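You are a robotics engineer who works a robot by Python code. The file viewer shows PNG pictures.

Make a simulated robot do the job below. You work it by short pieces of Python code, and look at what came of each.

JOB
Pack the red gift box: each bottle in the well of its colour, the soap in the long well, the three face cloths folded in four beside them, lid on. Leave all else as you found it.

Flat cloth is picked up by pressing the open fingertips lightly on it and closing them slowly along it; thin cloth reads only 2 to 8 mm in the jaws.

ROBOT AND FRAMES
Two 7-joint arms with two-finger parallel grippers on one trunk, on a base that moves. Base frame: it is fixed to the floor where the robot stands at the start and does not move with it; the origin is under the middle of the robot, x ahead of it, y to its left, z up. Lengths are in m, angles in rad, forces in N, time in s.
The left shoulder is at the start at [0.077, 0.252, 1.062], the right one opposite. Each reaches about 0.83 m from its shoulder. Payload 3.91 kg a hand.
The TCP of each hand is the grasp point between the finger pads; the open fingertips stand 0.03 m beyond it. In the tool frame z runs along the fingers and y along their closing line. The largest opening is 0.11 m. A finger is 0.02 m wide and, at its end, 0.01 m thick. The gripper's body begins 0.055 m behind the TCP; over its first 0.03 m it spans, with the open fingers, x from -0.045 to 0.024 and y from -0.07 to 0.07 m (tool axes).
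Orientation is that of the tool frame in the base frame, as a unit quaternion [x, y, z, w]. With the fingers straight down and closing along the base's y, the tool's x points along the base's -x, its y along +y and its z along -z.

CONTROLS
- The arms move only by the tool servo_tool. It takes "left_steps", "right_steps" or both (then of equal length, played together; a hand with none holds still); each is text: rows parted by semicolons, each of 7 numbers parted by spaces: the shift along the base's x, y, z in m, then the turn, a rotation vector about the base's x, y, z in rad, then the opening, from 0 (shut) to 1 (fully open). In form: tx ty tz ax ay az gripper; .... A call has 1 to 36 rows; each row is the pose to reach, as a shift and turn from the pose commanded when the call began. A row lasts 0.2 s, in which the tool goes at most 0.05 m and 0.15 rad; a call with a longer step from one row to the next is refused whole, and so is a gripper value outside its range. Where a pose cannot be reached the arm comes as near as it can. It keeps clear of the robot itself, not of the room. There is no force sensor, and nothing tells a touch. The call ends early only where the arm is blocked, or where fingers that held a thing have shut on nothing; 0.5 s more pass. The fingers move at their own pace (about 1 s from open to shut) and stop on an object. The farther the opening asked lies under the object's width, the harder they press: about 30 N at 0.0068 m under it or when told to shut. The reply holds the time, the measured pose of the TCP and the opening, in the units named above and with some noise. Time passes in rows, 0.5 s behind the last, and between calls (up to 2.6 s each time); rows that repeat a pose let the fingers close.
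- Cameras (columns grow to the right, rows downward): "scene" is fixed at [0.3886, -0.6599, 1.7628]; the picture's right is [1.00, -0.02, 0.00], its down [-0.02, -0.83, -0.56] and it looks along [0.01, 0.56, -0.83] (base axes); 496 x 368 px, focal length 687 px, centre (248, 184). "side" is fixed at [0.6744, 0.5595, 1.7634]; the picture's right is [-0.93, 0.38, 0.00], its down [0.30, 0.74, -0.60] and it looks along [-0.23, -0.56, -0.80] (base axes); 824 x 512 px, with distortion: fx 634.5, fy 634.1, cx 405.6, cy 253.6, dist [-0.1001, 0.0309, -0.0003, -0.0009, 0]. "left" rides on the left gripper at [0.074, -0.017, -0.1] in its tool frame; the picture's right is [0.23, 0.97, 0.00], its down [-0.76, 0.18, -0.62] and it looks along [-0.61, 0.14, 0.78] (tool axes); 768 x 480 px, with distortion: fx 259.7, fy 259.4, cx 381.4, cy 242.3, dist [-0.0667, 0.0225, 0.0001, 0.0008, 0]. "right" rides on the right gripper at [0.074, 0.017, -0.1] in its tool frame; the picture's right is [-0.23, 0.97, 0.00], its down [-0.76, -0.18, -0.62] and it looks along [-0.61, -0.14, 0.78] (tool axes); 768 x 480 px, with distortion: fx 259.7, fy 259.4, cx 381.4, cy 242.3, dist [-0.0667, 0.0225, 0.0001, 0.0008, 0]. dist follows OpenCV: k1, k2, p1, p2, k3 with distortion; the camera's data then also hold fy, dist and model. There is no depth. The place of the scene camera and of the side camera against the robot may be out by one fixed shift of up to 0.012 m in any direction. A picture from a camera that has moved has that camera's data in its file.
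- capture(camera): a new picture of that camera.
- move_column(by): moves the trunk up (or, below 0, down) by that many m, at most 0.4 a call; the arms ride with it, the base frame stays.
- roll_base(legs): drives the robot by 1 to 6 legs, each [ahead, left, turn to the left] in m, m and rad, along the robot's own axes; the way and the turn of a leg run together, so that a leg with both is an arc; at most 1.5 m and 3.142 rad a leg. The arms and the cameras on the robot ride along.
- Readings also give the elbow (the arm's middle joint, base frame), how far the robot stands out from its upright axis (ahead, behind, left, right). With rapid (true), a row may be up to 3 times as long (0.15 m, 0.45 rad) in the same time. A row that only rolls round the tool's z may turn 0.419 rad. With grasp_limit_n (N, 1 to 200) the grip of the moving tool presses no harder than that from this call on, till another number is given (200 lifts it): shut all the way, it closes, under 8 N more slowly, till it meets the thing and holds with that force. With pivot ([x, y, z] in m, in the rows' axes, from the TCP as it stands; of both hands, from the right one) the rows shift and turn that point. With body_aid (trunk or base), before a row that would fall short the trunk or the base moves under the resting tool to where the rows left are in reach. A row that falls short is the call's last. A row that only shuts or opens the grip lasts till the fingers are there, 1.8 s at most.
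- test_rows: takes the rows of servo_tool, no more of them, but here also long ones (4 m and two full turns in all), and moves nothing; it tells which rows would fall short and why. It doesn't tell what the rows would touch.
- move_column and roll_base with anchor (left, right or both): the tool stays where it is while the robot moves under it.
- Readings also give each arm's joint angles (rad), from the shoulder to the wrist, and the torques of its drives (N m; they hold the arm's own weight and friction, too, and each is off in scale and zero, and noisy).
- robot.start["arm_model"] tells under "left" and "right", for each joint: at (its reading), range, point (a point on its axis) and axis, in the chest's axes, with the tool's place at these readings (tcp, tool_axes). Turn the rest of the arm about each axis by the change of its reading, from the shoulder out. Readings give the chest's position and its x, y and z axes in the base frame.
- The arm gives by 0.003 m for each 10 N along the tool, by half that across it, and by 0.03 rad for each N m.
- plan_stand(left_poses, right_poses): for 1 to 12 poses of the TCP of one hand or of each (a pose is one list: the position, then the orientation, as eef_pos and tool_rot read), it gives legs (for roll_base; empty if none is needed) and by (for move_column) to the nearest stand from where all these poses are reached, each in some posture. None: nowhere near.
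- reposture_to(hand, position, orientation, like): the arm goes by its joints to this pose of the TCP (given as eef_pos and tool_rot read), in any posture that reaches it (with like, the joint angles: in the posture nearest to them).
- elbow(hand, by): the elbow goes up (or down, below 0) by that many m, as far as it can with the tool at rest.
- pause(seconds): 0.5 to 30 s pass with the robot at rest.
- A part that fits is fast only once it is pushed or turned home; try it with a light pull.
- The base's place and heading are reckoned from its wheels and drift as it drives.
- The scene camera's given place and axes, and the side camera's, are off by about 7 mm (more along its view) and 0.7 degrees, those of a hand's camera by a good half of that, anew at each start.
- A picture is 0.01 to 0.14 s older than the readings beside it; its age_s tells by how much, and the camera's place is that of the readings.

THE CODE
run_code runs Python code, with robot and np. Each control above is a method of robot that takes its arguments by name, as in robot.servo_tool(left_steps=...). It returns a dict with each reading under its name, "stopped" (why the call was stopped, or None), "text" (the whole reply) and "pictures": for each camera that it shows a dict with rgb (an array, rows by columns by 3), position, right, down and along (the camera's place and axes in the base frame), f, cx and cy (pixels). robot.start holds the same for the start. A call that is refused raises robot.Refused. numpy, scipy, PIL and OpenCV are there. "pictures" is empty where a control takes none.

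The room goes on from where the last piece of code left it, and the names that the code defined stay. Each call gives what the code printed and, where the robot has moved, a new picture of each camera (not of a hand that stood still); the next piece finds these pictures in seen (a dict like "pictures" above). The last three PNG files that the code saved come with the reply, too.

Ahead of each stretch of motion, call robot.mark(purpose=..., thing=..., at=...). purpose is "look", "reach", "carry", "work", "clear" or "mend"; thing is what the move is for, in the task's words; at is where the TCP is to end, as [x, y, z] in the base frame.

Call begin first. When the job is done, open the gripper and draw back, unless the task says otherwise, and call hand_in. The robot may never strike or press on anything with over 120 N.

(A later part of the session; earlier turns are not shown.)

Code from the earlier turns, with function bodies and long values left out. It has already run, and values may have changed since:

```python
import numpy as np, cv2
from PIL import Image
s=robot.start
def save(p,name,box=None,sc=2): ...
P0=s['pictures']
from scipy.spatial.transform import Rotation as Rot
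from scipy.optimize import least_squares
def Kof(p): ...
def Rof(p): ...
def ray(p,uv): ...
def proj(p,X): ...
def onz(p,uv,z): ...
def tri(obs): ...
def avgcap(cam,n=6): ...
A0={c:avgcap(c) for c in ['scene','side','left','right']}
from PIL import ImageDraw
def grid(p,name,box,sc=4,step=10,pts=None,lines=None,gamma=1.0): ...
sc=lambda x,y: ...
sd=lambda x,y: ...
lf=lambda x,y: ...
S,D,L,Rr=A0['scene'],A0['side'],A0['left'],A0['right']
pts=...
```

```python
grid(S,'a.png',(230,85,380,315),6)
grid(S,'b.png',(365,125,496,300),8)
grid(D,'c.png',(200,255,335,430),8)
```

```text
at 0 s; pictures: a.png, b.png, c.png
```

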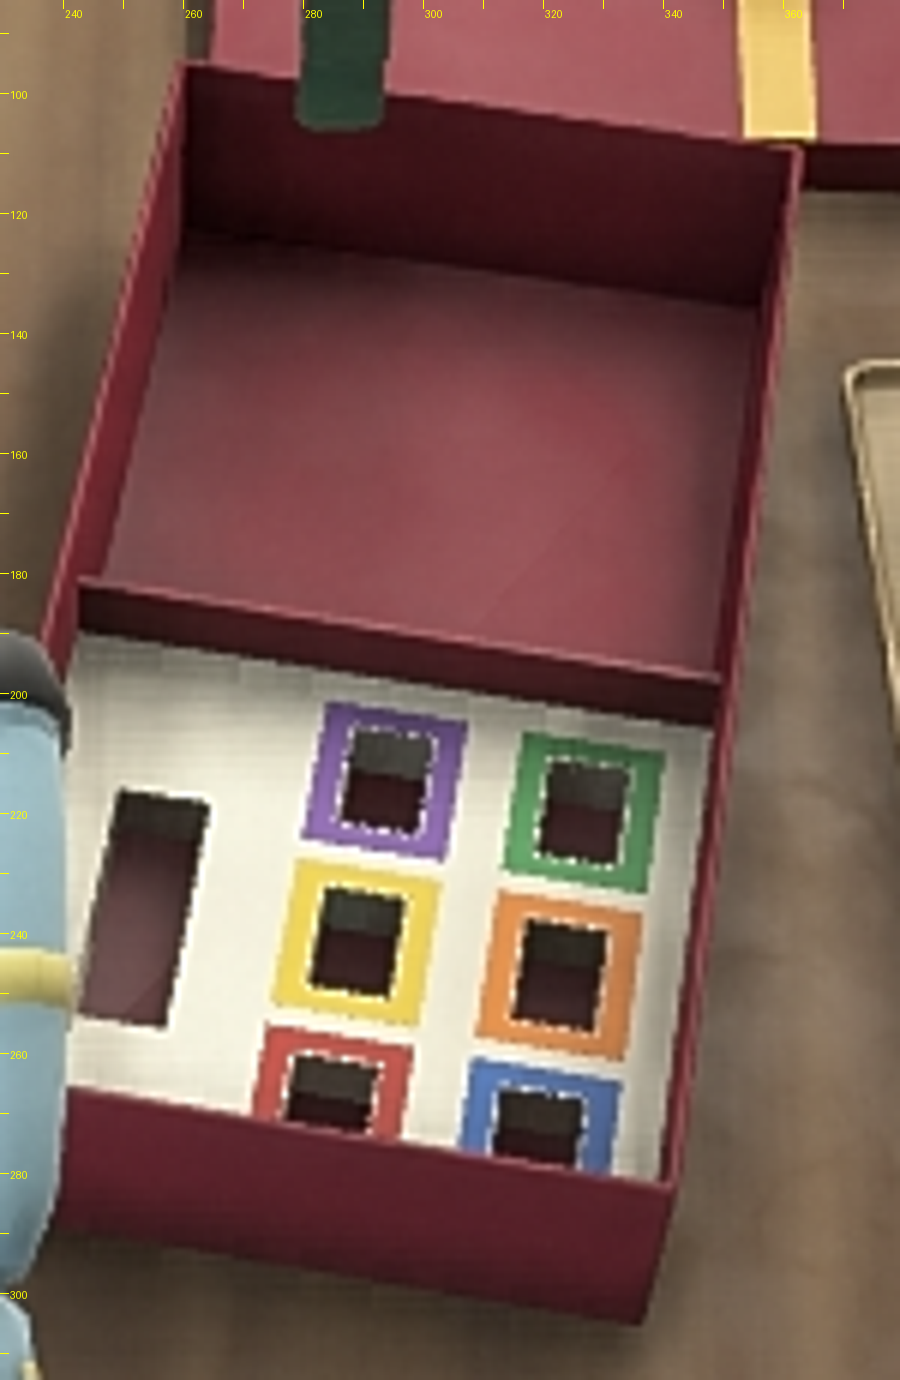

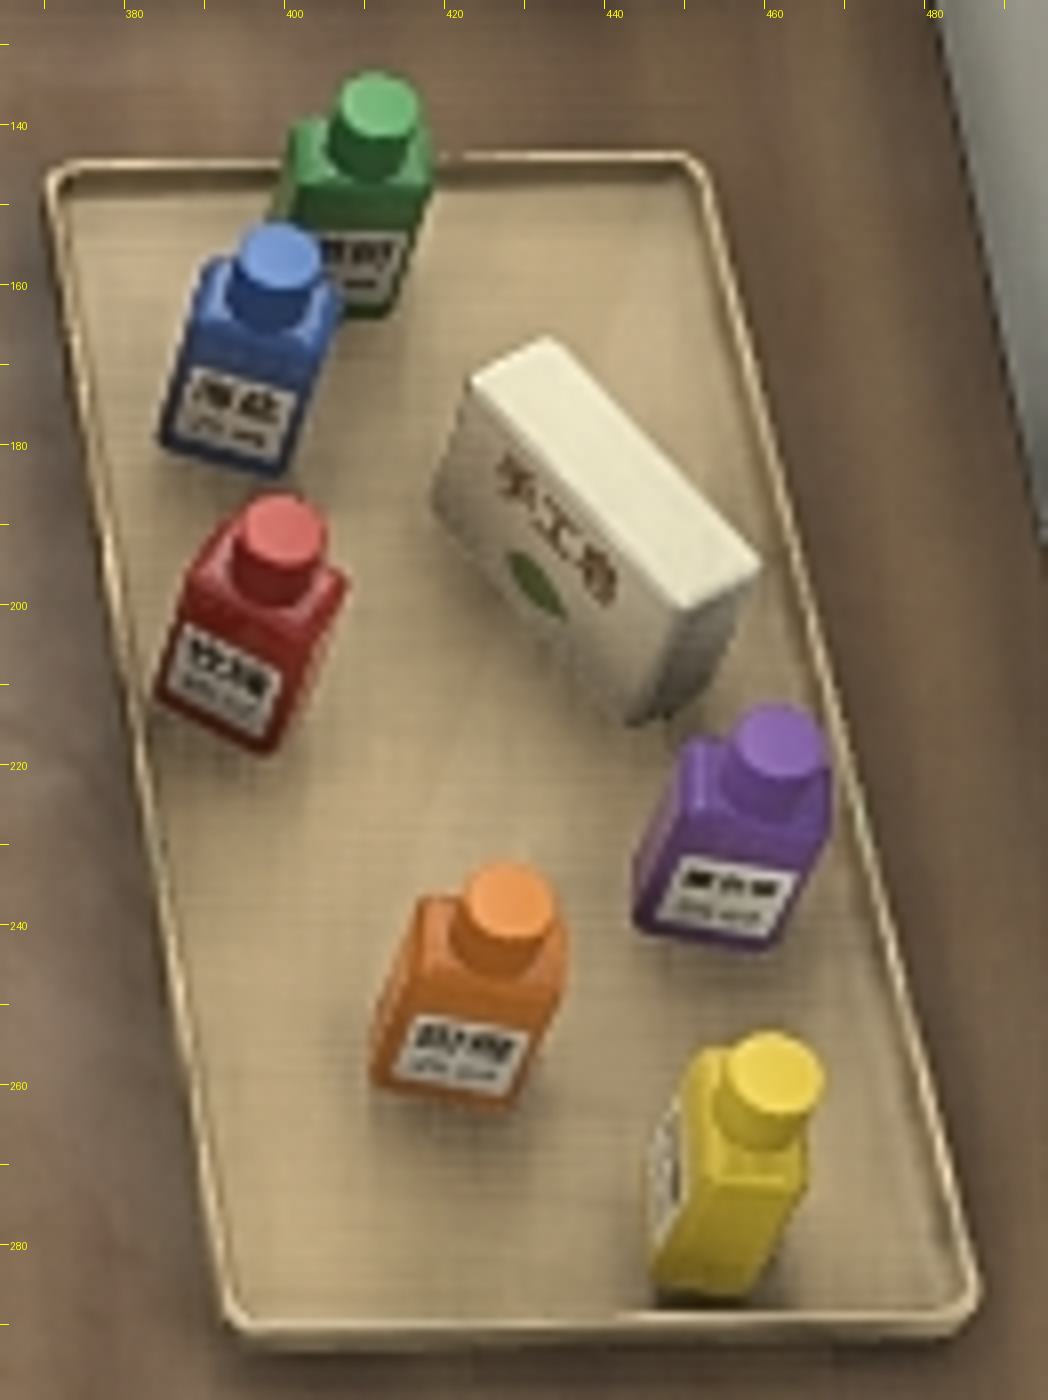

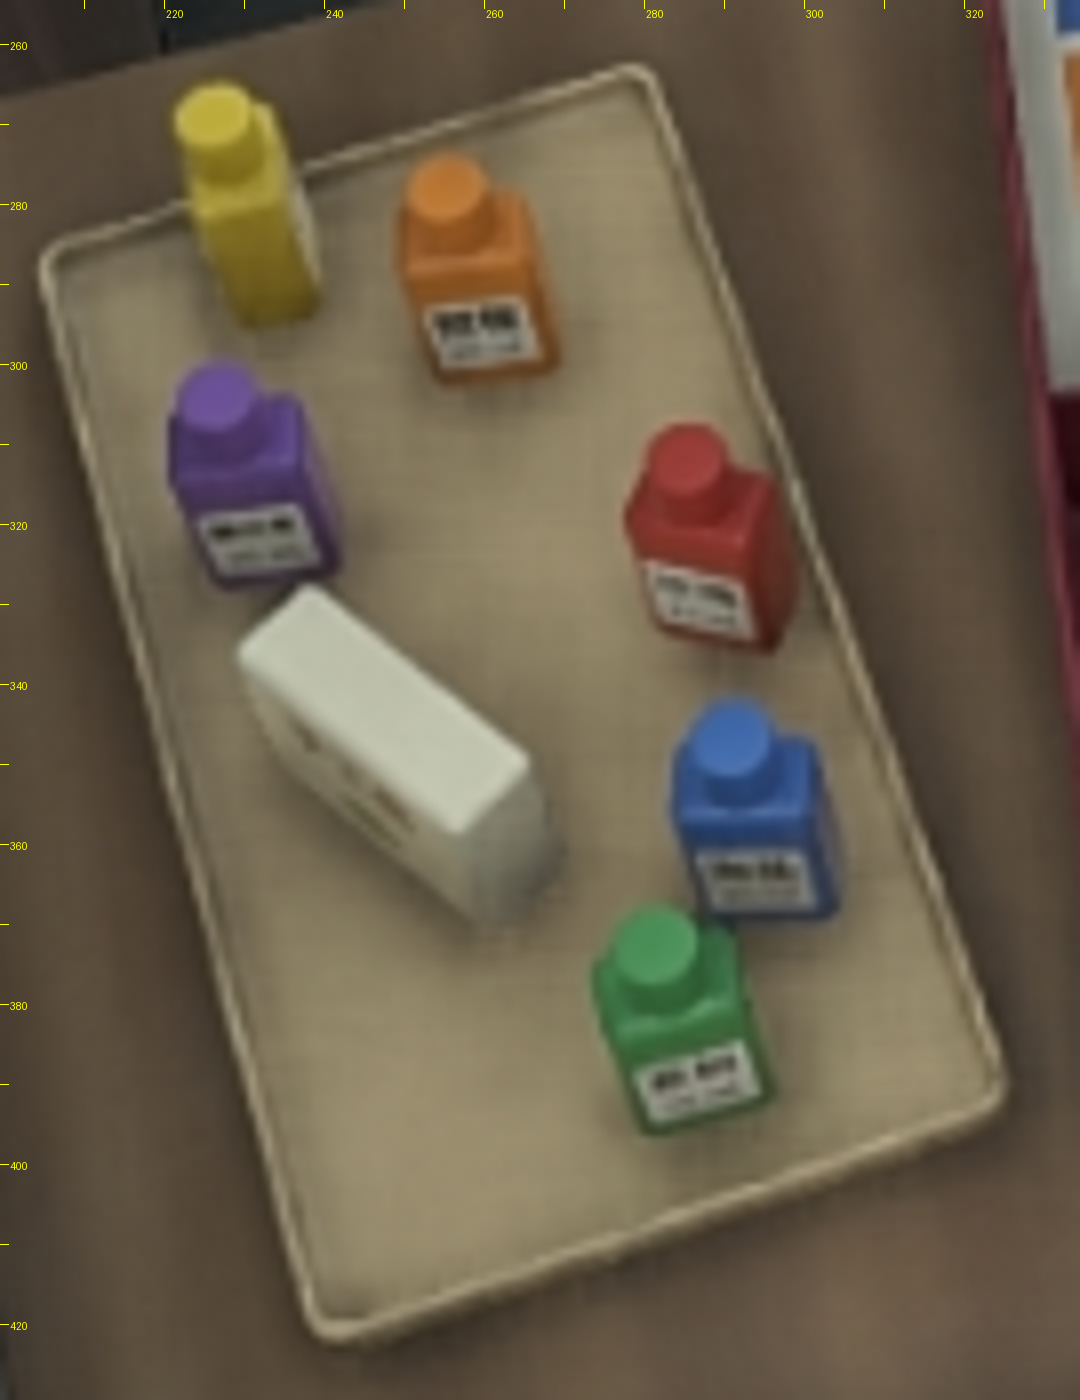

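```python
def G(box0,sc): return lambda x,y:(box0[0]+x/sc-.5,box0[1]+y/sc-.5)
gl,gr,gd,gs=G((80,0),6),G((380,130),7),G((310,205),7),G((230,85),6)
CN=[(-1,-1),(-1,1),(1,1),(1,-1)]
WI={'red':(0,0),'yellow':(0,1),'purple':(0,2),'blue':(1,0),'orange':(1,1),'green':(1,2)}
raw={'left':(gl,{'o_red':[(237,169),(565,325),(573,569),(284,442)],'o_yellow':[(604,342),(886,469),(865,690),(607,581)],'o_purple':[(923,488),(1177,602),(1136,805),(899,705)],
 'o_blue':[(296,535),(573,651),(577,846),(325,748)],'o_orange':[(609,666),(857,768),(843,946),(612,859)],'o_green':[(891,781),(1120,874),None,(873,958)],
 'i_yellow':[(649,420),(841,502),(833,629),(651,552)],'soap':[None,(1004,167),(984,347),(511,114)],'soapb':[None,None,None,(598,123)],'top':[None,None,None,(43,880)]}),
'right':(gr,{'o_red':[(212,622),(467,617),(441,790),(203,793)],'o_yellow':[(503,617),(756,611),(710,787),(474,789)],'o_purple':[(791,612),None,(977,783),(743,786)],
 'o_blue':[(198,855),(430,852),(407,994),(190,997)],'o_orange':[(463,850),(692,847),(652,991),(438,993)],'o_green':[(722,848),(949,843),None,(683,989)],
 'i_yellow':[(534,657),(708,652),(683,749),(517,752)],'soap':[None,None,None,(450,486)],'top':[(191,353),None,None,None],'bot':[(157,153),None,None,None]}),
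'side':(gd,{'o_blue':[(283,230),(303,360),(156,380),(139,249)],'o_red':[(482,203),(504,333),(361,352),(340,222)],'o_orange':[(306,378),(327,515),(178,535),(160,398)],
 'o_yellow':[(510,351),(534,485),(386,505),(363,370)],'o_green':[(331,534),None,None,(181,555)],'o_purple':[(539,505),None,None,(390,525)],'soap':[None,None,(640,511),None],
 'top':[None,(1015,1139),(206,1266),(63,108)],'bot':[None,(995,1286),(235,1410),None]}),
'scene':(gs,{'o_purple':[(301,838),(327,701),(468,721),(444,861)],'o_green':[(502,869),(524,731),(666,753),(646,893)],'o_yellow':[(271,1003),(297,858),(441,880),(417,1026)],
 'o_orange':[(475,1036),(498,889),(642,912),(623,1061)],'o_red':[None,(266,1023),(414,1046),None],'o_blue':[None,(471,1057),(622,1081),None],
 'soap':[(76,1014),(118,789),(210,803),(167,1028)],'top':[None,(180,61),(802,146),(677,1190)],'bot':[None,None,None,(643,1326)]})}
OBS=[]
for c,(g,dd) in raw.items():
    for k,v in dd.items():
        for cn,q in zip(CN,v):
            if q: OBS.append((c,k,cn,g(*q)))
OBS+=[('left','top',(1,1),lf(768,501)),('left','top',(-1,1),lf(935,240))]
M0=dict(bx=.48,by=-.03,yaw=-.21,zt=.775,W=.184,Ln=.343,H=.08,hi=.025,hb=.003,u0=0,du=.055,v0=-.14,dv=.052,oa=.021,ob=.023,ia=.013,ib=.016,su=-.06,sv=-.09,sa=.014,sb=.036)
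def b2w(m,u,v,h):
    c,s_=np.cos(m['yaw']),np.sin(m['yaw']); return np.array([m['bx']+c*u-s_*v,m['by']+s_*u+c*v,m['zt']+h])
def mpt(m,k,cn):
    a,b=cn
    if k[:2] in('o_','i_'):
        i,j=WI[k[2:]]; return b2w(m,m['u0']+i*m['du']+a*m[k[0]+'a'],m['v0']+j*m['dv']+b*m[k[0]+'b'],m['hi'])
    if k=='soap': return b2w(m,m['su']+a*m['sa'],m['sv']+b*m['sb'],m['hi'])
    if k=='soapb': return b2w(m,m['su']+a*m['sa'],m['sv']+b*m['sb'],m['hb'])
    if k=='top': return b2w(m,a*m['W']/2,b*m['Ln']/2,m['H'])
    if k=='bot': return b2w(m,a*m['W']/2,b*m['Ln']/2,0)
def corr(p,c6):
    # correction in the camera's own axes
    R=Rof(p); q=dict(p); q['position']=np.array(p['position'])+R.T@c6[:3]
    R2=Rot.from_rotvec(c6[3:6]).as_matrix().T@R
    q['right'],q['down'],q['along']=R2; return q
CAMS=['scene','side','left','right']; keys=list(M0)
def unpack(x):
    m=dict(zip(keys,x[:len(keys)])); cc={c:x[len(keys)+6*i:len(keys)+6*i+6] for i,c in enumerate(CAMS)}; return m,cc
def res(x):
    m,cc=unpack(x); pp={c:corr(A0[c],cc[c]) for c in CAMS}; r=[]
    for c,k,cn,uv in OBS: r+=list((proj(pp[c],mpt(m,k,cn))-uv)/.35)
    for c in CAMS:
        sp,sr=(.009,.009) if c in('scene','side') else (.004,.006)
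        r+=list(cc[c][:3]/sp)+list(cc[c][3:]/sr)
    return np.array(r)
sol=least_squares(res,np.r_[[M0[k] for k in keys],np.zeros(24)],loss='soft_l1',x_scale=.01)
M,CC=unpack(sol.x)
cov=np.linalg.inv(sol.jac.T@sol.jac); sdv=np.sqrt(np.diag(cov))
for k,s_ in zip(keys,sdv): print(k,round(M[k],4),'+-',round(s_,4))
print(CC); r=res(sol.x)[:-24]*.35; print(r.std(),np.abs(r).max())
```

```text
bx 0.478 +- 0.0034
by -0.0235 +- 0.0035
yaw -0.2126 +- 0.0047
zt 0.7823 +- 0.0049
W 0.1835 +- 0.0014
Ln 0.3407 +- 0.0026
H 0.0769 +- 0.0011
hi 0.0263 +- 0.0009
hb 0.0049 +- 0.0011
u0 0.0027 +- 0.0002
du 0.0548 +- 0.0004
v0 -0.1374 +- 0.0011
dv 0.0517 +- 0.0004
oa 0.0197 +- 0.0002
ob 0.0227 +- 0.0002
ia 0.0111 +- 0.0002
ib 0.0158 +- 0.0002
su -0.0557 +- 0.0005
sv -0.0855 +- 0.0007
sa 0.0128 +- 0.0002
sb 0.0356 +- 0.0003
{'scene': array([-0.0027, -0.0038, -0.0023,  0.0066, -0.0015,  0.0054]), 'side': array([ 0.004 ,  0.0006,  0.0023,  0.0013, -0.0016, -0.0035]), 'left': array([ 0.0035, -0.0014, -0.0008, -0.0014,  0.0082,  0.012 ]), 'right': array([-0.0021,  0.0044,  0.0031,  0.0048, -0.01  , -0.0019])}
0.19011580026514907 1.496590301826501
at 0 s; pictures: none, as the robot has not moved
```

```python
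PC={c:corr(A0[c],CC[c]) for c in CAMS}
S,D,L,Rr=[PC[c] for c in CAMS]
g1,g2=G((365,125),8),G((200,255),8)
caps={'green':((379,104),(654,944)),'blue':((280,254),(731,737)),'red':((286,528),(687,458)),'orange':((511,899),(446,187)),'purple':((781,739),(216,396)),'yellow':((776,1073),(212,116))}
B={}
for k,(a,b) in caps.items():
    X,e=tri([(S,g1(*a)),(D,g2(*b))]); B[k]=X; print(k,X,e)
zb=M['zt']+.003
for k,e in {'blue':((158,440),(283,478)),'red':((152,700),(270,758)),'orange':((370,1085),(512,1112)),'purple':((635,930),(772,952)),'yellow':((655,1290),(740,1300))}.items():
    a,b=[onz(S,g1(*q),zb) for q in e]; print('S',k,a,b,np.linalg.norm(b-a).round(4),np.degrees(np.arctan2(*(b-a)[[1,0]])).round(1))
for k,e in {'green':((645,1137),(775,1103)),'blue':((700,918),(838,918)),'red':((655,630),(775,655)),'orange':((440,383),(560,372)),'purple':((212,588),(342,577)),'yellow':((245,328),(322,312))}.items():
    a,b=[onz(D,g2(*q),zb) for q in e[::-1]]; print('D',k,a,b,np.linalg.norm(b-a).round(4),np.degrees(np.arctan2(*(b-a)[[1,0]])).round(1))
sp=[tri([(S,g1(*a)),(D,g2(*b))]) for a,b in [((470,380),(531,762)),((547,335),(455,834)),((762,568),(236,655)),((680,610),(310,582))]]
for q in sp: print(q)
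sp=np.array([q[0] for q in sp]); print(sp.mean(0),[np.linalg.norm(sp[i]-sp[i-1]) for i in range(4)],np.degrees(np.arctan2(*(sp[2]+sp[3]-sp[0]-sp[1])[[1,0]])))
for k in ['lid_near_left','lid_near_right','lid_far_right','knob','tray1','tray2','tray3','tray4']:
    mp={id(A0[c]):PC[c] for c in CAMS}
    print(k,*tri([(mp[id(p)],uv) for p,uv in pts[k]]))
# top-down rectified views
def ortho(p,z,x0,x1,y0,y1,res=.001):
    xs=np.arange(x1,x0,-res); ys=np.arange(y1,y0,-res)
    XX,YY=np.meshgrid(xs,ys,indexing='ij'); X=np.c_[XX.ravel(),YY.ravel(),np.full(XX.size,z)]
    uv=proj(p,X); Y=(X-p['position'])@Rof(p).T
    bad=(Y[:,2]<=0.01)|(np.hypot(Y[:,0],Y[:,1])>2.3*Y[:,2]); uv[bad]=-100
    return cv2.remap(np.ascontiguousarray(p['rgb']),uv[:,0].reshape(XX.shape).astype(np.float32),uv[:,1].reshape(XX.shape).astype(np.float32),cv2.INTER_CUBIC)
def orthosave(p,name,z,x0,x1,y0,y1,res=.001,step=.05,marks=None,im=None,polys=None):
    im=Image.fromarray(ortho(p,z,x0,x1,y0,y1,res) if im is None else im); d=ImageDraw.Draw(im)
    f=lambda x,y:((y1-y)/res,(x1-x)/res)
    for x in np.arange(np.ceil(x0/step)*step,x1,step):
        d.text((2,f(x,0)[1]-5),'%.2f'%x,fill=(255,255,0))
        for y in np.arange(np.ceil(y0/step)*step,y1,step):
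            a,b=f(x,y); d.line([(a-3,b),(a+3,b)],fill=(255,255,0)); d.line([(a,b-3),(a,b+3)],fill=(255,255,0))
    for y in np.arange(np.ceil(y0/step)*step,y1,step): d.text((f(0,y)[0]-10,2),'%.2f'%y,fill=(255,255,0))
    for q in (marks if marks is not None else []):
        a,b=f(q[0],q[1]); d.ellipse([a-4,b-4,a+4,b+4],outline=(0,255,255))
    for P in (polys or []): d.line([f(q[0],q[1]) for q in list(P)+[P[0]]],fill=(0,255,255))
    im.save(name)
orthosave(L,'a.png',M['zt'],.2,1.0,-.3,1.3)
orthosave(S,'b.png',M['zt'],.2,1.0,-.4,.8)
```

```text
green [0.6808 0.0643 0.8508] [array([0.2, 0.1]), array([ 0.2, -0. ])]
blue [0.6535 0.0251 0.8511] [array([0.1, 0.1]), array([ 0.1, -0. ])]
red [ 0.6439 -0.0434  0.8507] [array([-0.1,  0. ]), array([-0.1, -0. ])]
orange [ 0.6741 -0.1309  0.8511] [array([0.1, 0.1]), array([ 0.1, -0. ])]
purple [ 0.7336 -0.0962  0.8507] [array([0.2, 0.1]), array([ 0.2, -0. ])]
yellow [ 0.7179 -0.1698  0.8506] [array([0.4, 0.1]), array([ 0.4, -0. ])]
S blue [0.6382 0.0244 0.7853] [0.6639 0.0135 0.7853] 0.0279 -22.9
S red [ 0.6275 -0.0424  0.7853] [ 0.6502 -0.0575  0.7853] 0.0272 -33.6
S orange [ 0.6586 -0.1352  0.7853] [ 0.6861 -0.1422  0.7853] 0.0284 -14.2
S purple [ 0.7187 -0.101   0.7853] [ 0.7458 -0.107   0.7853] 0.0277 -12.5
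S yellow [ 0.7072 -0.1823  0.7853] [ 0.7235 -0.1849  0.7853] 0.0165 -9.2
D green [0.6682 0.0735 0.7853] [0.6956 0.0709 0.7853] 0.0275 -5.4
D blue [0.6435 0.0372 0.7853] [0.671  0.0262 0.7853] 0.0296 -21.7
D red [ 0.6378 -0.0299  0.7853] [ 0.6608 -0.046   0.7853] 0.028 -34.9
D orange [ 0.6628 -0.1202  0.7853] [ 0.6894 -0.1276  0.7853] 0.0276 -15.6
D purple [ 0.7226 -0.0853  0.7853] [ 0.7506 -0.0934  0.7853] 0.0291 -16.1
D yellow [ 0.7102 -0.1571  0.7853] [ 0.728  -0.1594  0.7853] 0.0179 -7.5
(array([0.6935, 0.0046, 0.8328]), [array([0.1, 0.1]), array([ 0.2, -0. ])])
(array([0.712 , 0.0155, 0.8332]), [array([0.4, 0.1]), array([ 0.4, -0. ])])
(array([ 0.7452, -0.0438,  0.8321]), [array([0.2, 0.1]), array([ 0.2, -0. ])])
(array([ 0.7262, -0.0545,  0.8336]), [array([0.3, 0.1]), array([ 0.3, -0. ])])
[ 0.7192 -0.0195  0.8329] [np.float64(0.0674908261347643), np.float64(0.02145203284032371), np.float64(0.06790736669928446), np.float64(0.021911074707703777)] -60.89917492367272
lid_near_left [0.4513 0.3803 0.8051] [array([-0. ,  0.1]), array([0., 0.])]
lid_near_right [0.435  0.1871 0.8048] [array([-0.4, -0.1]), array([ 0.4, -0.4])]
lid_far_right [0.7846 0.1598 0.8051] [array([0.1, 0.1]), array([ 0.2, -0. ])]
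knob [0.6184 0.2712 0.8285] [array([0.2, 0.1]), array([ 0.3, -0.1])]
tray1 [0.624  0.0946 0.792 ] [array([0.5, 0.1]), array([ 0.6, -0.1])]
tray2 [0.7679 0.0927 0.7933] [array([0.2, 0.1]), array([ 0.2, -0. ])]
tray3 [ 0.767  -0.1931  0.7904] [array([0.6, 0.1]), array([ 0.5, -0. ])]
tray4 [ 0.6224 -0.1912  0.7925] [array([0.5, 0.1]), array([ 0.4, -0. ])]
at 0 s; pictures: a.png, b.png
```

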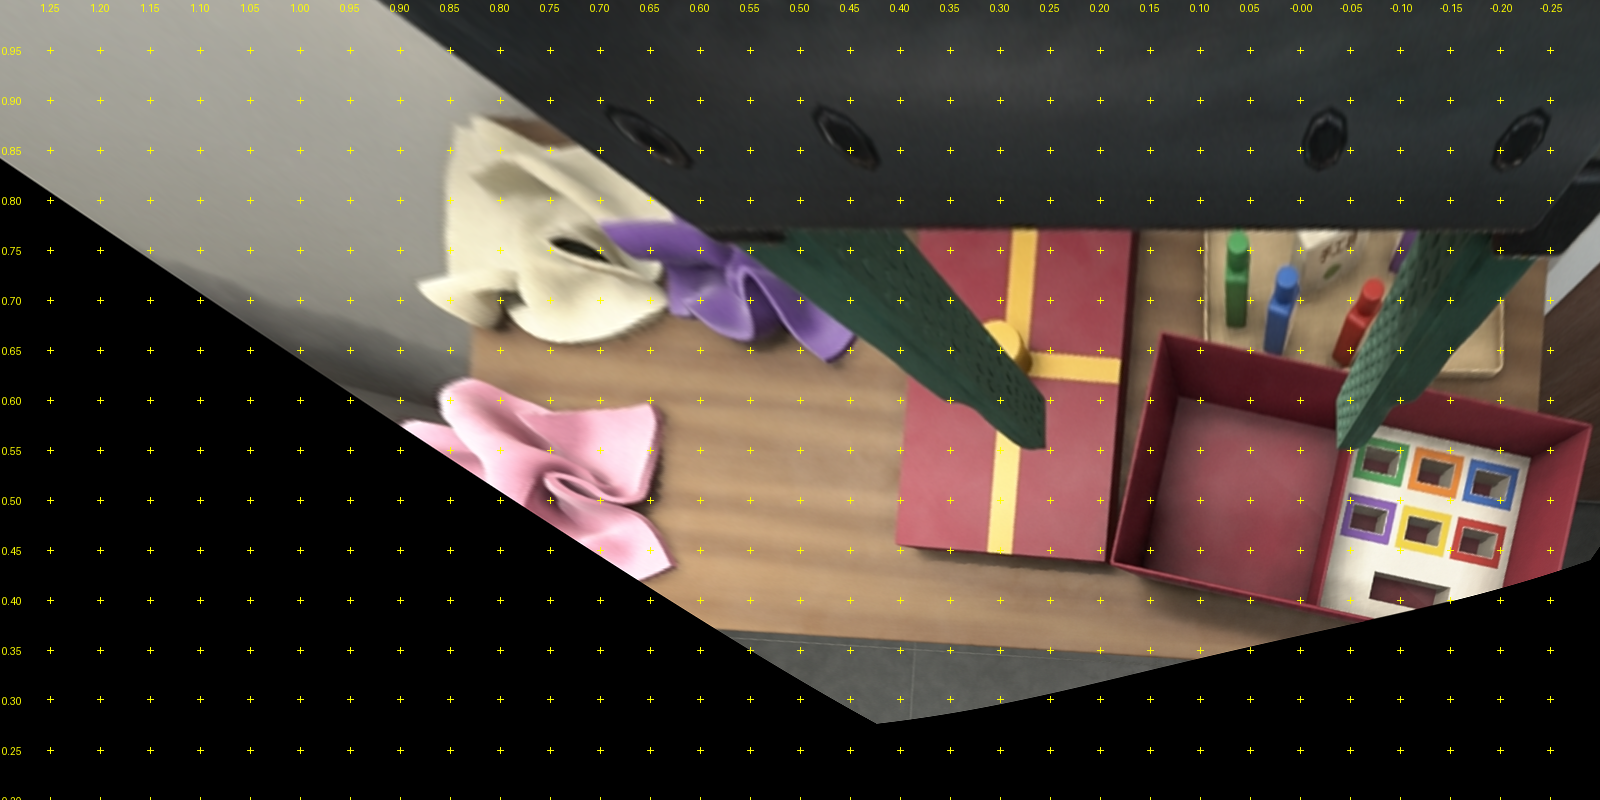

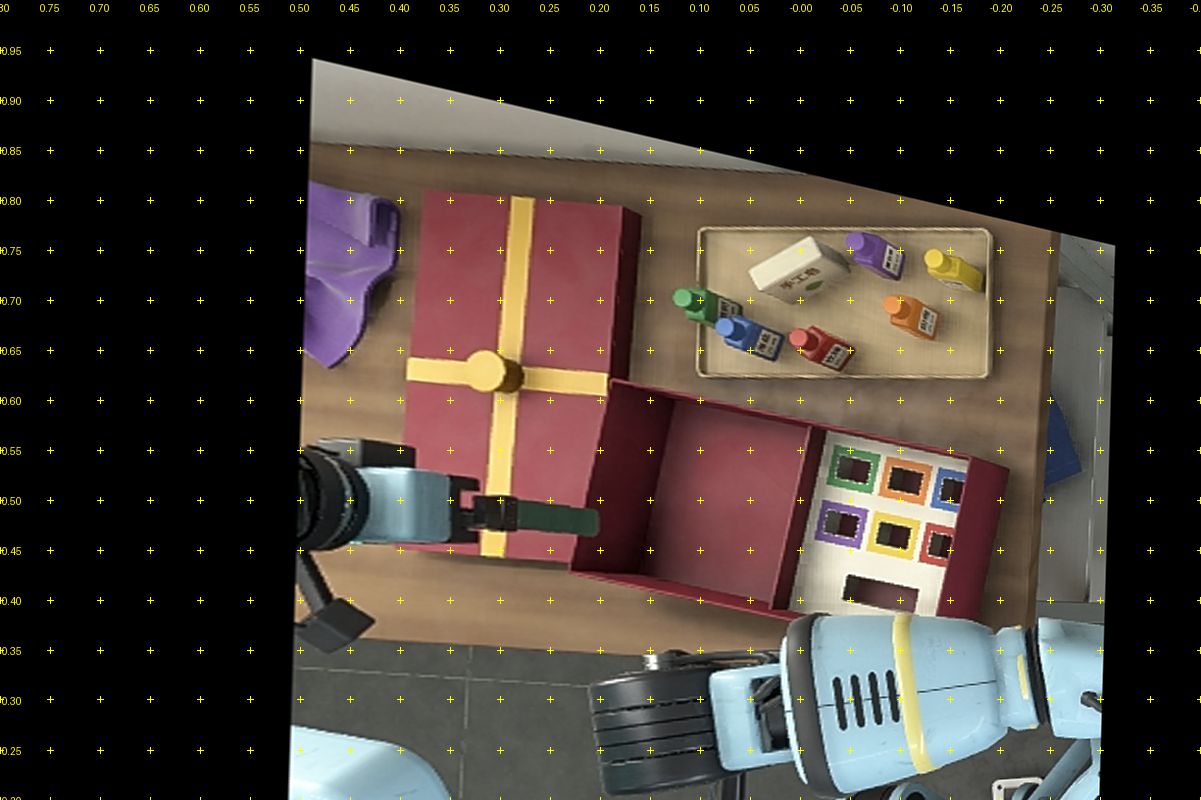

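```python
RD=Rot.from_quat([0,1,0,0])
def Ry(yaw,tilt=None):
    R=Rot.from_euler('z',yaw,degrees=True)*RD
    return R if tilt is None else Rot.from_rotvec(tilt)*R
def pose(p,R): return [float(v) for v in list(p)+list(R.as_quat())]
BY={'green':-5.4,'blue':-22.3,'red':-34.3,'orange':-15,'purple':-14.5,'yellow':-8.5}
wy=np.degrees(M['yaw'])
def well(k,m=None):
    m=m or M
    i,j=WI[k]; return b2w(m,m['u0']+i*m['du'],m['v0']+j*m['dv'],m['hi'])
ps=[pose([*B[k][:2],.85],Ry(BY[k])) for k in B]+[pose([*well(k)[:2],.85],Ry(wy+90)) for k in WI]
r=robot.plan_stand(right_poses=ps); print(r['text'] if isinstance(r,dict) else r)
r=robot.plan_stand(left_poses=ps[:6]); print(r['text'] if isinstance(r,dict) else r)
print(s['text'])
save(A0['side'],'a.png',(400,0,824,512),3)
save(A0['scene'],'b.png',(0,0,260,368),4)
```

```text
legs: [[0.075, 0.15, 0.0], [0.0, 0.0, 0.262]]
by: -0.2
legs: [[0.075, -0.075, 0.0], [0.0, 0.0, -0.524]]
by: 0.0
time_s: 0.0
left_eef_pos: [0.4586, 0.082, 1.0221]
left_tool_rot: [-0.001, 1.0, -0.004, 0.003]
left_finger_gap: 0.11
left_joint angles: [2.473, 0.469, -1.525, 1.812, -1.23, 1.679, -1.77]
left_joint torques: [18.41, -0.36, 6.35, -1.97, -0.41, 0.23, 0.01]
left_elbow: [0.3689, 0.3759, 1.1659]
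right_eef_pos: [0.3168, -0.1819, 0.9784]
right_tool_rot: [0.0, 1.0, 0.003, 0.003]
right_finger_gap: 0.11
right_joint angles: [2.051, 0.789, -1.031, 2.463, 1.915, -1.908, 1.717]
right_joint torques: [10.28, -0.15, 7.63, -2.47, 0.22, 0.41, -0.07]
right_elbow: [0.3301, -0.4699, 1.056]
trunk travel left (down, up): [-0.324, 0.19]
robot x, y, heading: [-0.0026, 0.0007, -0.0]
stands out: [0.5, 0.31, 0.43, 0.55]
chest position: [0.0603, 0.0002, 1.0721]
chest axes: [[0.8454, 0.0, -0.5342], [0.0, 1.0, 0.0], [0.5342, 0.0, 0.8454]]
at 0 s; pictures: scene, side, a.png, b.png
```

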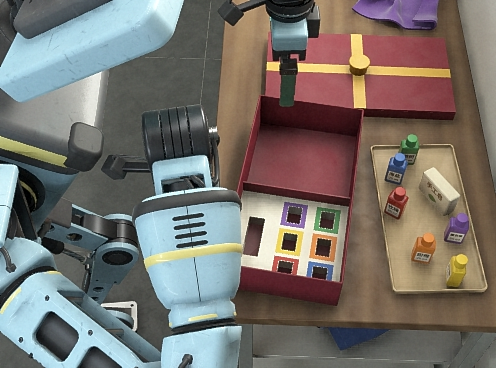

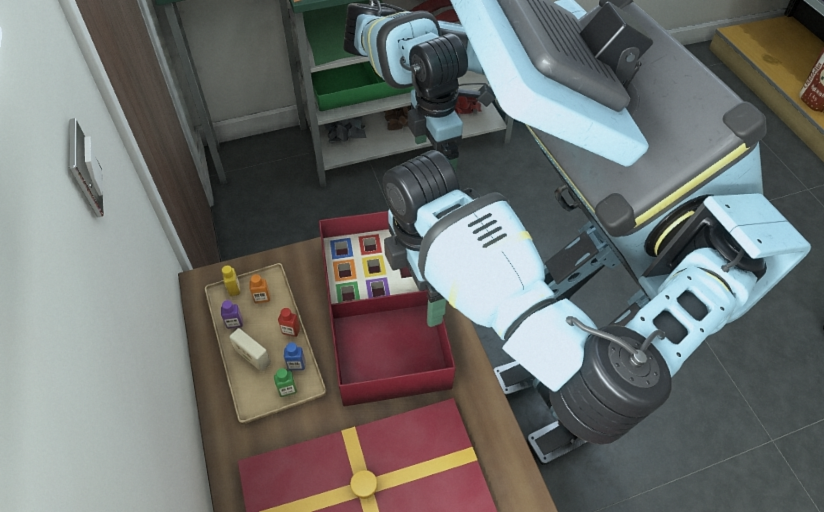

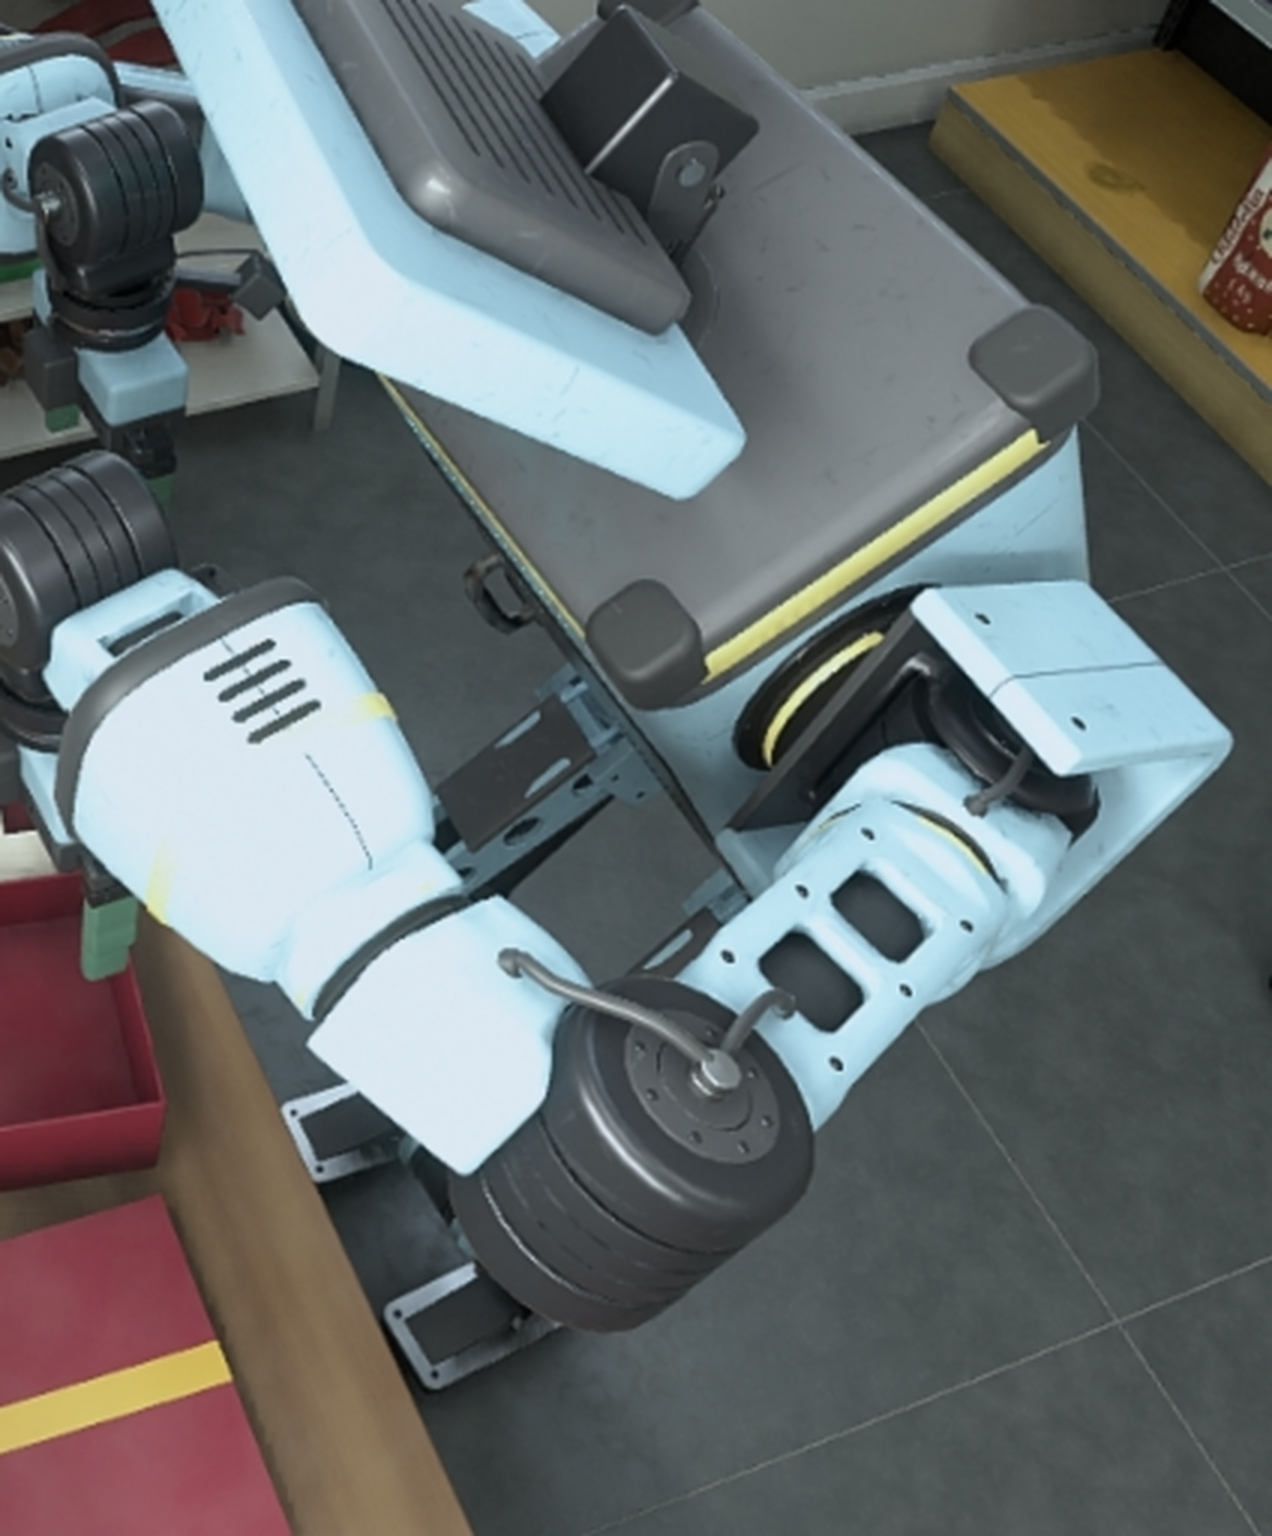

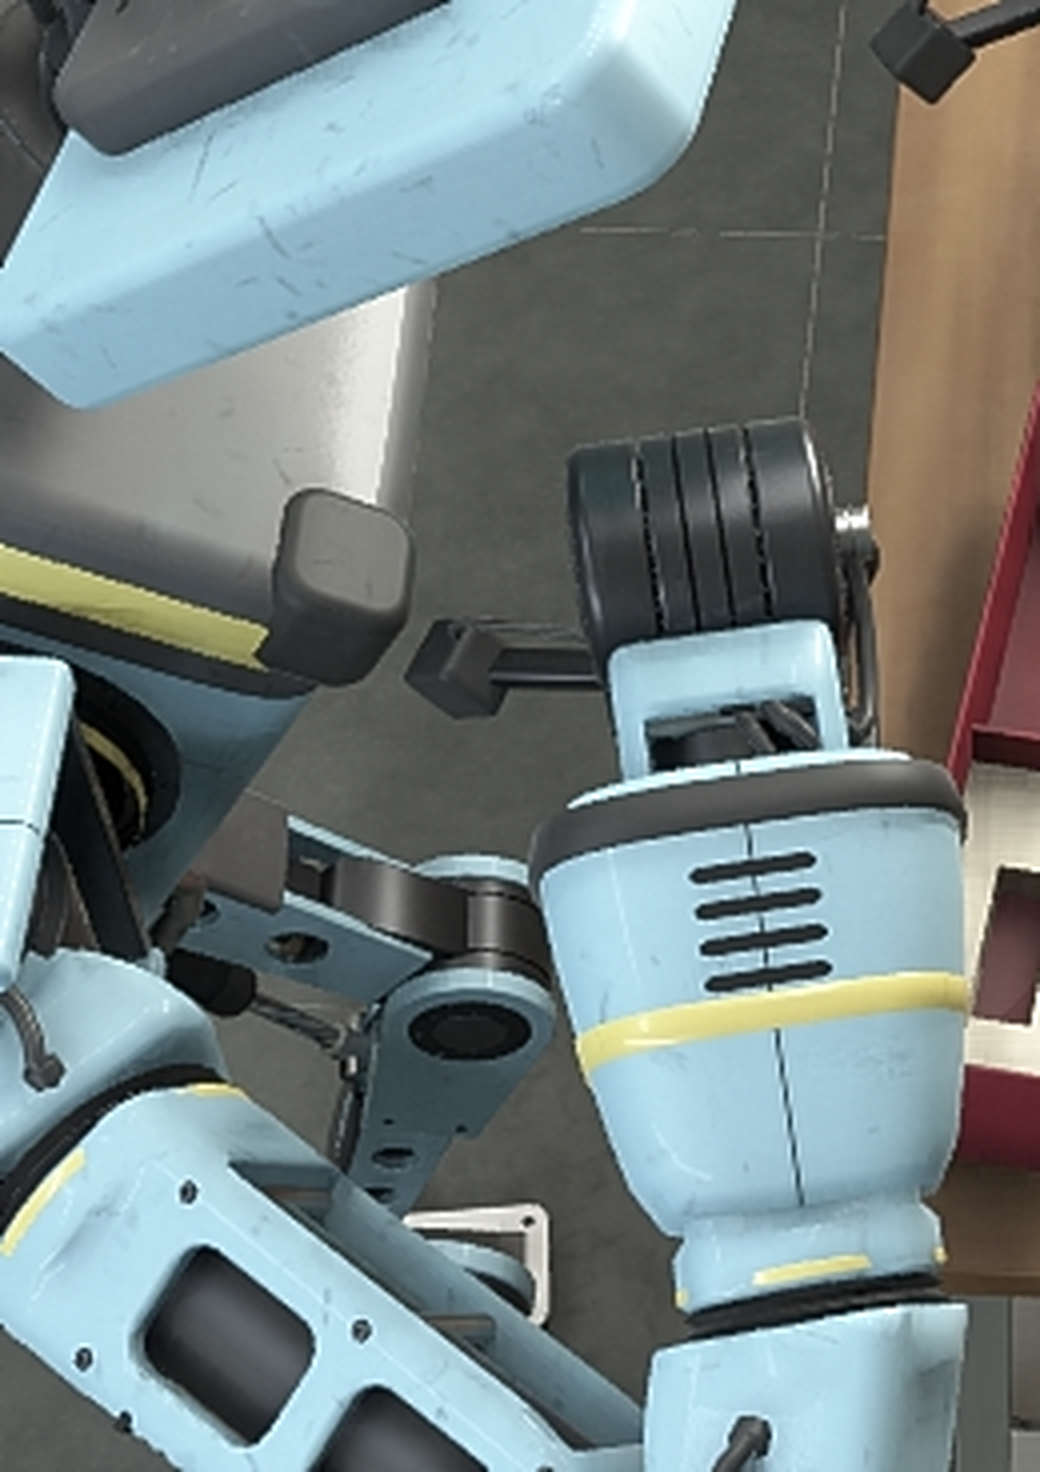

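```python
AM=s['arm_model']
def fk_chest(h,q,full=False):
    a=AM[h]; R=np.eye(3); t=np.zeros(3); P=[];Ax=[]
    for i in range(7):
        p=np.array(a['point'][i]); ax=np.array(a['axis'][i]); ax=ax/np.linalg.norm(ax)
        P.append(R@p+t); Ax.append(R@ax)
        Ri=cv2.Rodrigues(ax*(q[i]-a['at'][i]))[0]
        t=R@(p-Ri@p)+t; R=R@Ri
    T=np.array(a['tool_axes']).T
    x=R@np.array(a['tcp'])+t
    return (x,R@T,np.array(P),np.array(Ax)) if full else (x,R@T)
def fk(h,q,ch,full=False):
    cp,cR=ch; o=fk_chest(h,q,True)
    x=cp+cR@o[0]; R=cR@o[1]
    return (x,R,cp+o[2]@cR.T,o[3]@cR.T) if full else (x,R)
def chest(r): return np.array(r['chest position']),np.array(r['chest axes']).T
ch0=chest(s)
print(fk('right',s['right_joint angles'],ch0,True)[:3])
def ik(h,p,R,ch,q0,it=60,pull=0.0):
    q=np.array(q0,float); lo,hi=np.array(AM[h]['range']).T
    Rm=R.as_matrix()
    for k in range(it):
        x,Rt,P,Ax=fk(h,q,ch,True)
        e=np.r_[p-x,.3*Rot.from_matrix(Rm@Rt.T).as_rotvec()]
        if np.linalg.norm(e)<1e-4: break
        J=np.vstack([np.cross(Ax,x-P).T,.3*Ax.T])
        w=np.ones(7)
        for _ in range(3):
            Jw=J*w; dq=w*(Jw.T@np.linalg.solve(Jw@Jw.T+1e-4*np.eye(6),e))
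            bad=((q+dq>hi-.02)&(dq>0))|((q+dq<lo+.02)&(dq<0))
            if not (bad&(w>0.5)).any(): break
            w[bad]=0.02
        dq*=min(1,.3/np.abs(dq).max()); q=np.clip(q+dq,lo+.02,hi-.02)
    return q,np.linalg.norm(e)
print('foot L',onz(D,(400+415/3,1385/3),.02),onz(D,(400+385/3,1305/3),.02),'foot R',onz(D,(400+283/3,1105/3),.02),onz(S,(548/4,1210/4),.02))
for z in(.3,.4,.5): print('knee',onz(S,(555/4,1010/4),z))
for uv in[(356,129),(560,103),(760,57)]: print('edge',onz(Rr,uv,M['zt']))
for uv in[(178,273),(196,400),(212,505)]: print('far edge',onz(D,uv,M['zt']))
for dx,dy in[(0,0),(.05,0),(.08,0),(.08,.08),(.1,.05),(.1,.1)]:
    ch=(ch0[0]+[dx,dy,0],ch0[1]); out=[]
    for k in B:
        q,e=ik('right',np.array([*B[k][:2],.85]),Ry(BY[k]),ch,s['right_joint angles']); out.append((k,round(e,3),round(q[3],2)))
    print(dx,dy,out)
grid(Rr,'a.png',(340,0,768,200),3.5,gamma=.7)
```

```text
(array([ 0.3169, -0.1818,  0.9785]), array([[-1.0001, -0.0001,  0.0041],
       [-0.0001,  1.    ,  0.0054],
       [-0.0041,  0.0054, -1.0001]]), array([[ 0.0772, -0.1818,  1.0614],
       [ 0.0772, -0.2518,  1.0614],
       [ 0.1473, -0.3227,  1.0556],
       [ 0.3304, -0.4698,  1.0558],
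       [ 0.3451, -0.3775,  1.0984],
       [ 0.316 , -0.1829,  1.1685],
       [ 0.3162, -0.1826,  1.1134]]))
foot L [0.1015 0.1499 0.02  ] [0.0903 0.0697 0.02  ] foot R [ 0.085  -0.1583  0.02  ] [0.0936 0.1628 0.02  ]
knee [0.1362 0.1636 0.3   ]
knee [0.1532 0.1076 0.4   ]
knee [0.1702 0.0516 0.5   ]
edge [ 0.3165 -0.2147  0.7823]
edge [0.3383 0.001  0.7823]
edge [0.3426 0.171  0.7823]
far edge [ 0.8109 -0.2504  0.7823]
far edge [0.8292 0.0236 0.7823]
far edge [0.8416 0.2042 0.7823]
0 0 [('green', np.float64(0.035), np.float64(0.38)), ('blue', np.float64(0.0), np.float64(0.39)), ('red', np.float64(0.0), np.float64(0.89)), ('orange', np.float64(0.0), np.float64(0.84)), ('purple', np.float64(0.028), np.float64(0.29)), ('yellow', np.float64(0.003), np.float64(0.24))]
0.05 0 [('green', np.float64(0.0), np.float64(0.44)), ('blue', np.float64(0.0), np.float64(0.96)), ('red', np.float64(0.0), np.float64(1.23)), ('orange', np.float64(0.0), np.float64(1.21)), ('purple', np.float64(0.0), np.float64(0.64)), ('yellow', np.float64(0.0), np.float64(0.95))]
0.08 0 [('green', np.float64(0.0), np.float64(0.81)), ('blue', np.float64(0.0), np.float64(1.16)), ('red', np.float64(0.0), np.float64(1.39)), ('orange', np.float64(0.0), np.float64(1.38)), ('purple', np.float64(0.0), np.float64(0.94)), ('yellow', np.float64(0.0), np.float64(1.17))]
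0.08 0.08 [('green', np.float64(0.0), np.float64(1.12)), ('blue', np.float64(0.0), np.float64(1.37)), ('red', np.float64(0.0), np.float64(1.53)), ('orange', np.float64(0.0), np.float64(1.45)), ('purple', np.float64(0.0), np.float64(1.07)), ('yellow', np.float64(0.0), np.float64(1.21))]
0.1 0.05 [('green', np.float64(0.0), np.float64(1.15)), ('blue', np.float64(0.0), np.float64(1.4)), ('red', np.float64(0.0), np.float64(1.58)), ('orange', np.float64(0.0), np.float64(1.54)), ('purple', np.float64(0.0), np.float64(1.17)), ('yellow', np.float64(0.0), np.float64(1.32))]
0.1 0.1 [('green', np.float64(0.0), np.float64(1.29)), ('blue', np.float64(0.0), np.float64(1.51)), ('red', np.float64(0.0), np.float64(1.65)), ('orange', np.float64(0.0), np.float64(1.56)), ('purple', np.float64(0.0), np.float64(1.22)), ('yellow', np.float64(0.0), np.float64(1.33))]
at 0 s; pictures: a.png
```

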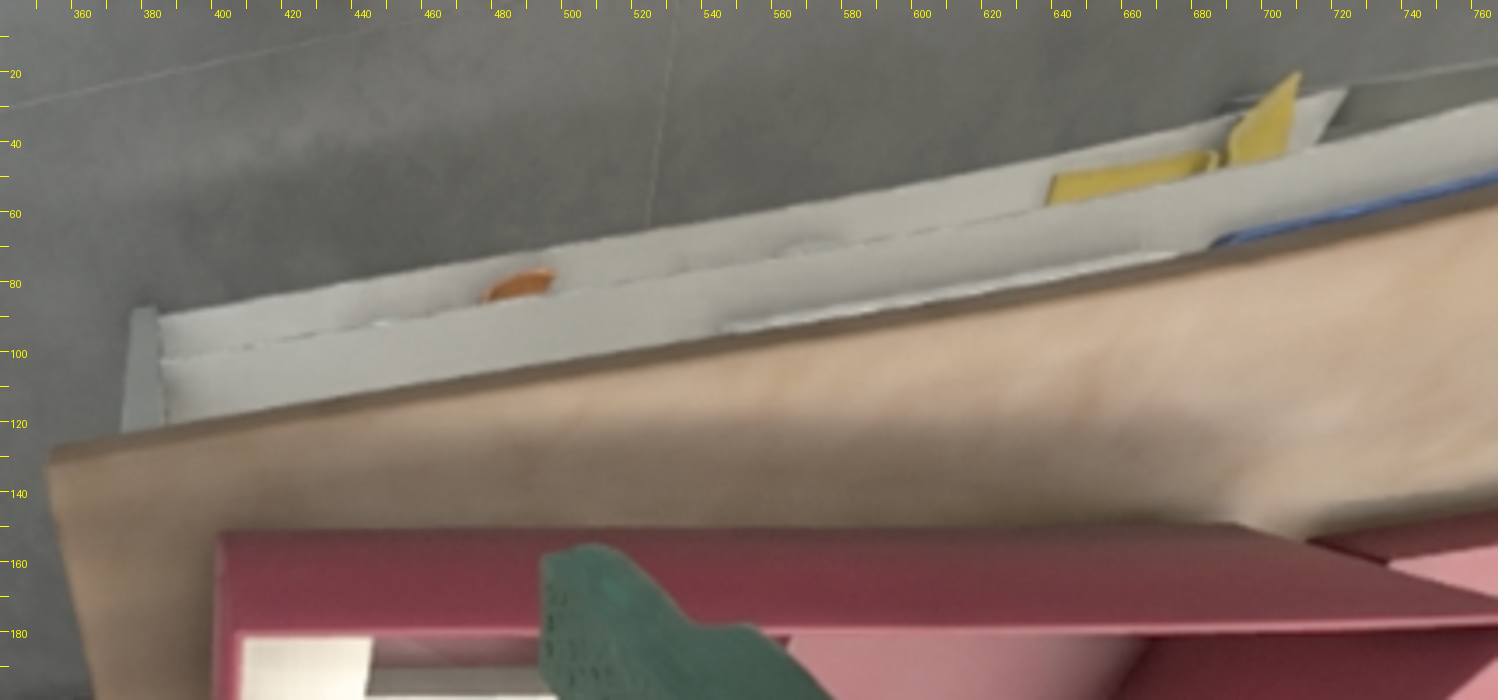

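```python
def toolR(r,h): return Rot.from_quat(r[h+'_tool_rot'])
def cam_in_tool(p,r,h):
    R=toolR(r,h).as_matrix(); q=dict(p); q['position']=R.T@(p['position']-np.array(r[h+'_eef_pos']))
    for k in('right','down','along'): q[k]=R.T@p[k]
    return q
CT={h:cam_in_tool(s['pictures'][h],s,h) for h in('left','right')}
for h in CT: print(h,CT[h]['position'],Rof(CT[h]))
grid(A0['right'],'a.png',(470,140,690,290),6,gamma=.6)
grid(A0['right'],'b.png',(160,190,330,330),7,gamma=.6)
ct=corr(CT['right'],CC['right'])
def onx(p,uv,x):
    v=ray(p,uv); return p['position']+v*(x-p['position'][0])/v[0]
for uv in [gr(803,203),gr(900,178),gr(960,195),gr(1100,340),gr(1225,340),gr(1400,500),(633,245)]: print(onx(ct,uv,.01),onx(CT['right'],uv,.01))
print(onx(ct,gr(800,440),-.01))
```

```text
left [ 0.0726 -0.0172 -0.0999] [[ 0.2266  0.974   0.0005]
 [-0.7613  0.1775 -0.6238]
 [-0.6076  0.1409  0.7817]]
right [ 0.0736  0.017  -0.1002] [[-0.2274  0.9738  0.001 ]
 [-0.761  -0.1771 -0.6241]
 [-0.6075 -0.1427  0.7814]]
[0.01   0.0574 0.0283] [0.01   0.0651 0.0369]
[0.01   0.0646 0.0292] [0.01   0.0728 0.0379]
[0.01   0.067  0.0244] [0.01   0.0754 0.0328]
[0.01   0.066  0.0008] [0.01   0.0743 0.0078]
[ 0.01    0.0719 -0.0019] [0.01   0.0807 0.0049]
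[ 0.01    0.0712 -0.0207] [ 0.01    0.0799 -0.0151]
[ 0.01    0.0716 -0.0457] [ 0.01    0.0802 -0.0419]
[-0.01    0.0577  0.0288]
at 0 s; pictures: a.png, b.png
```

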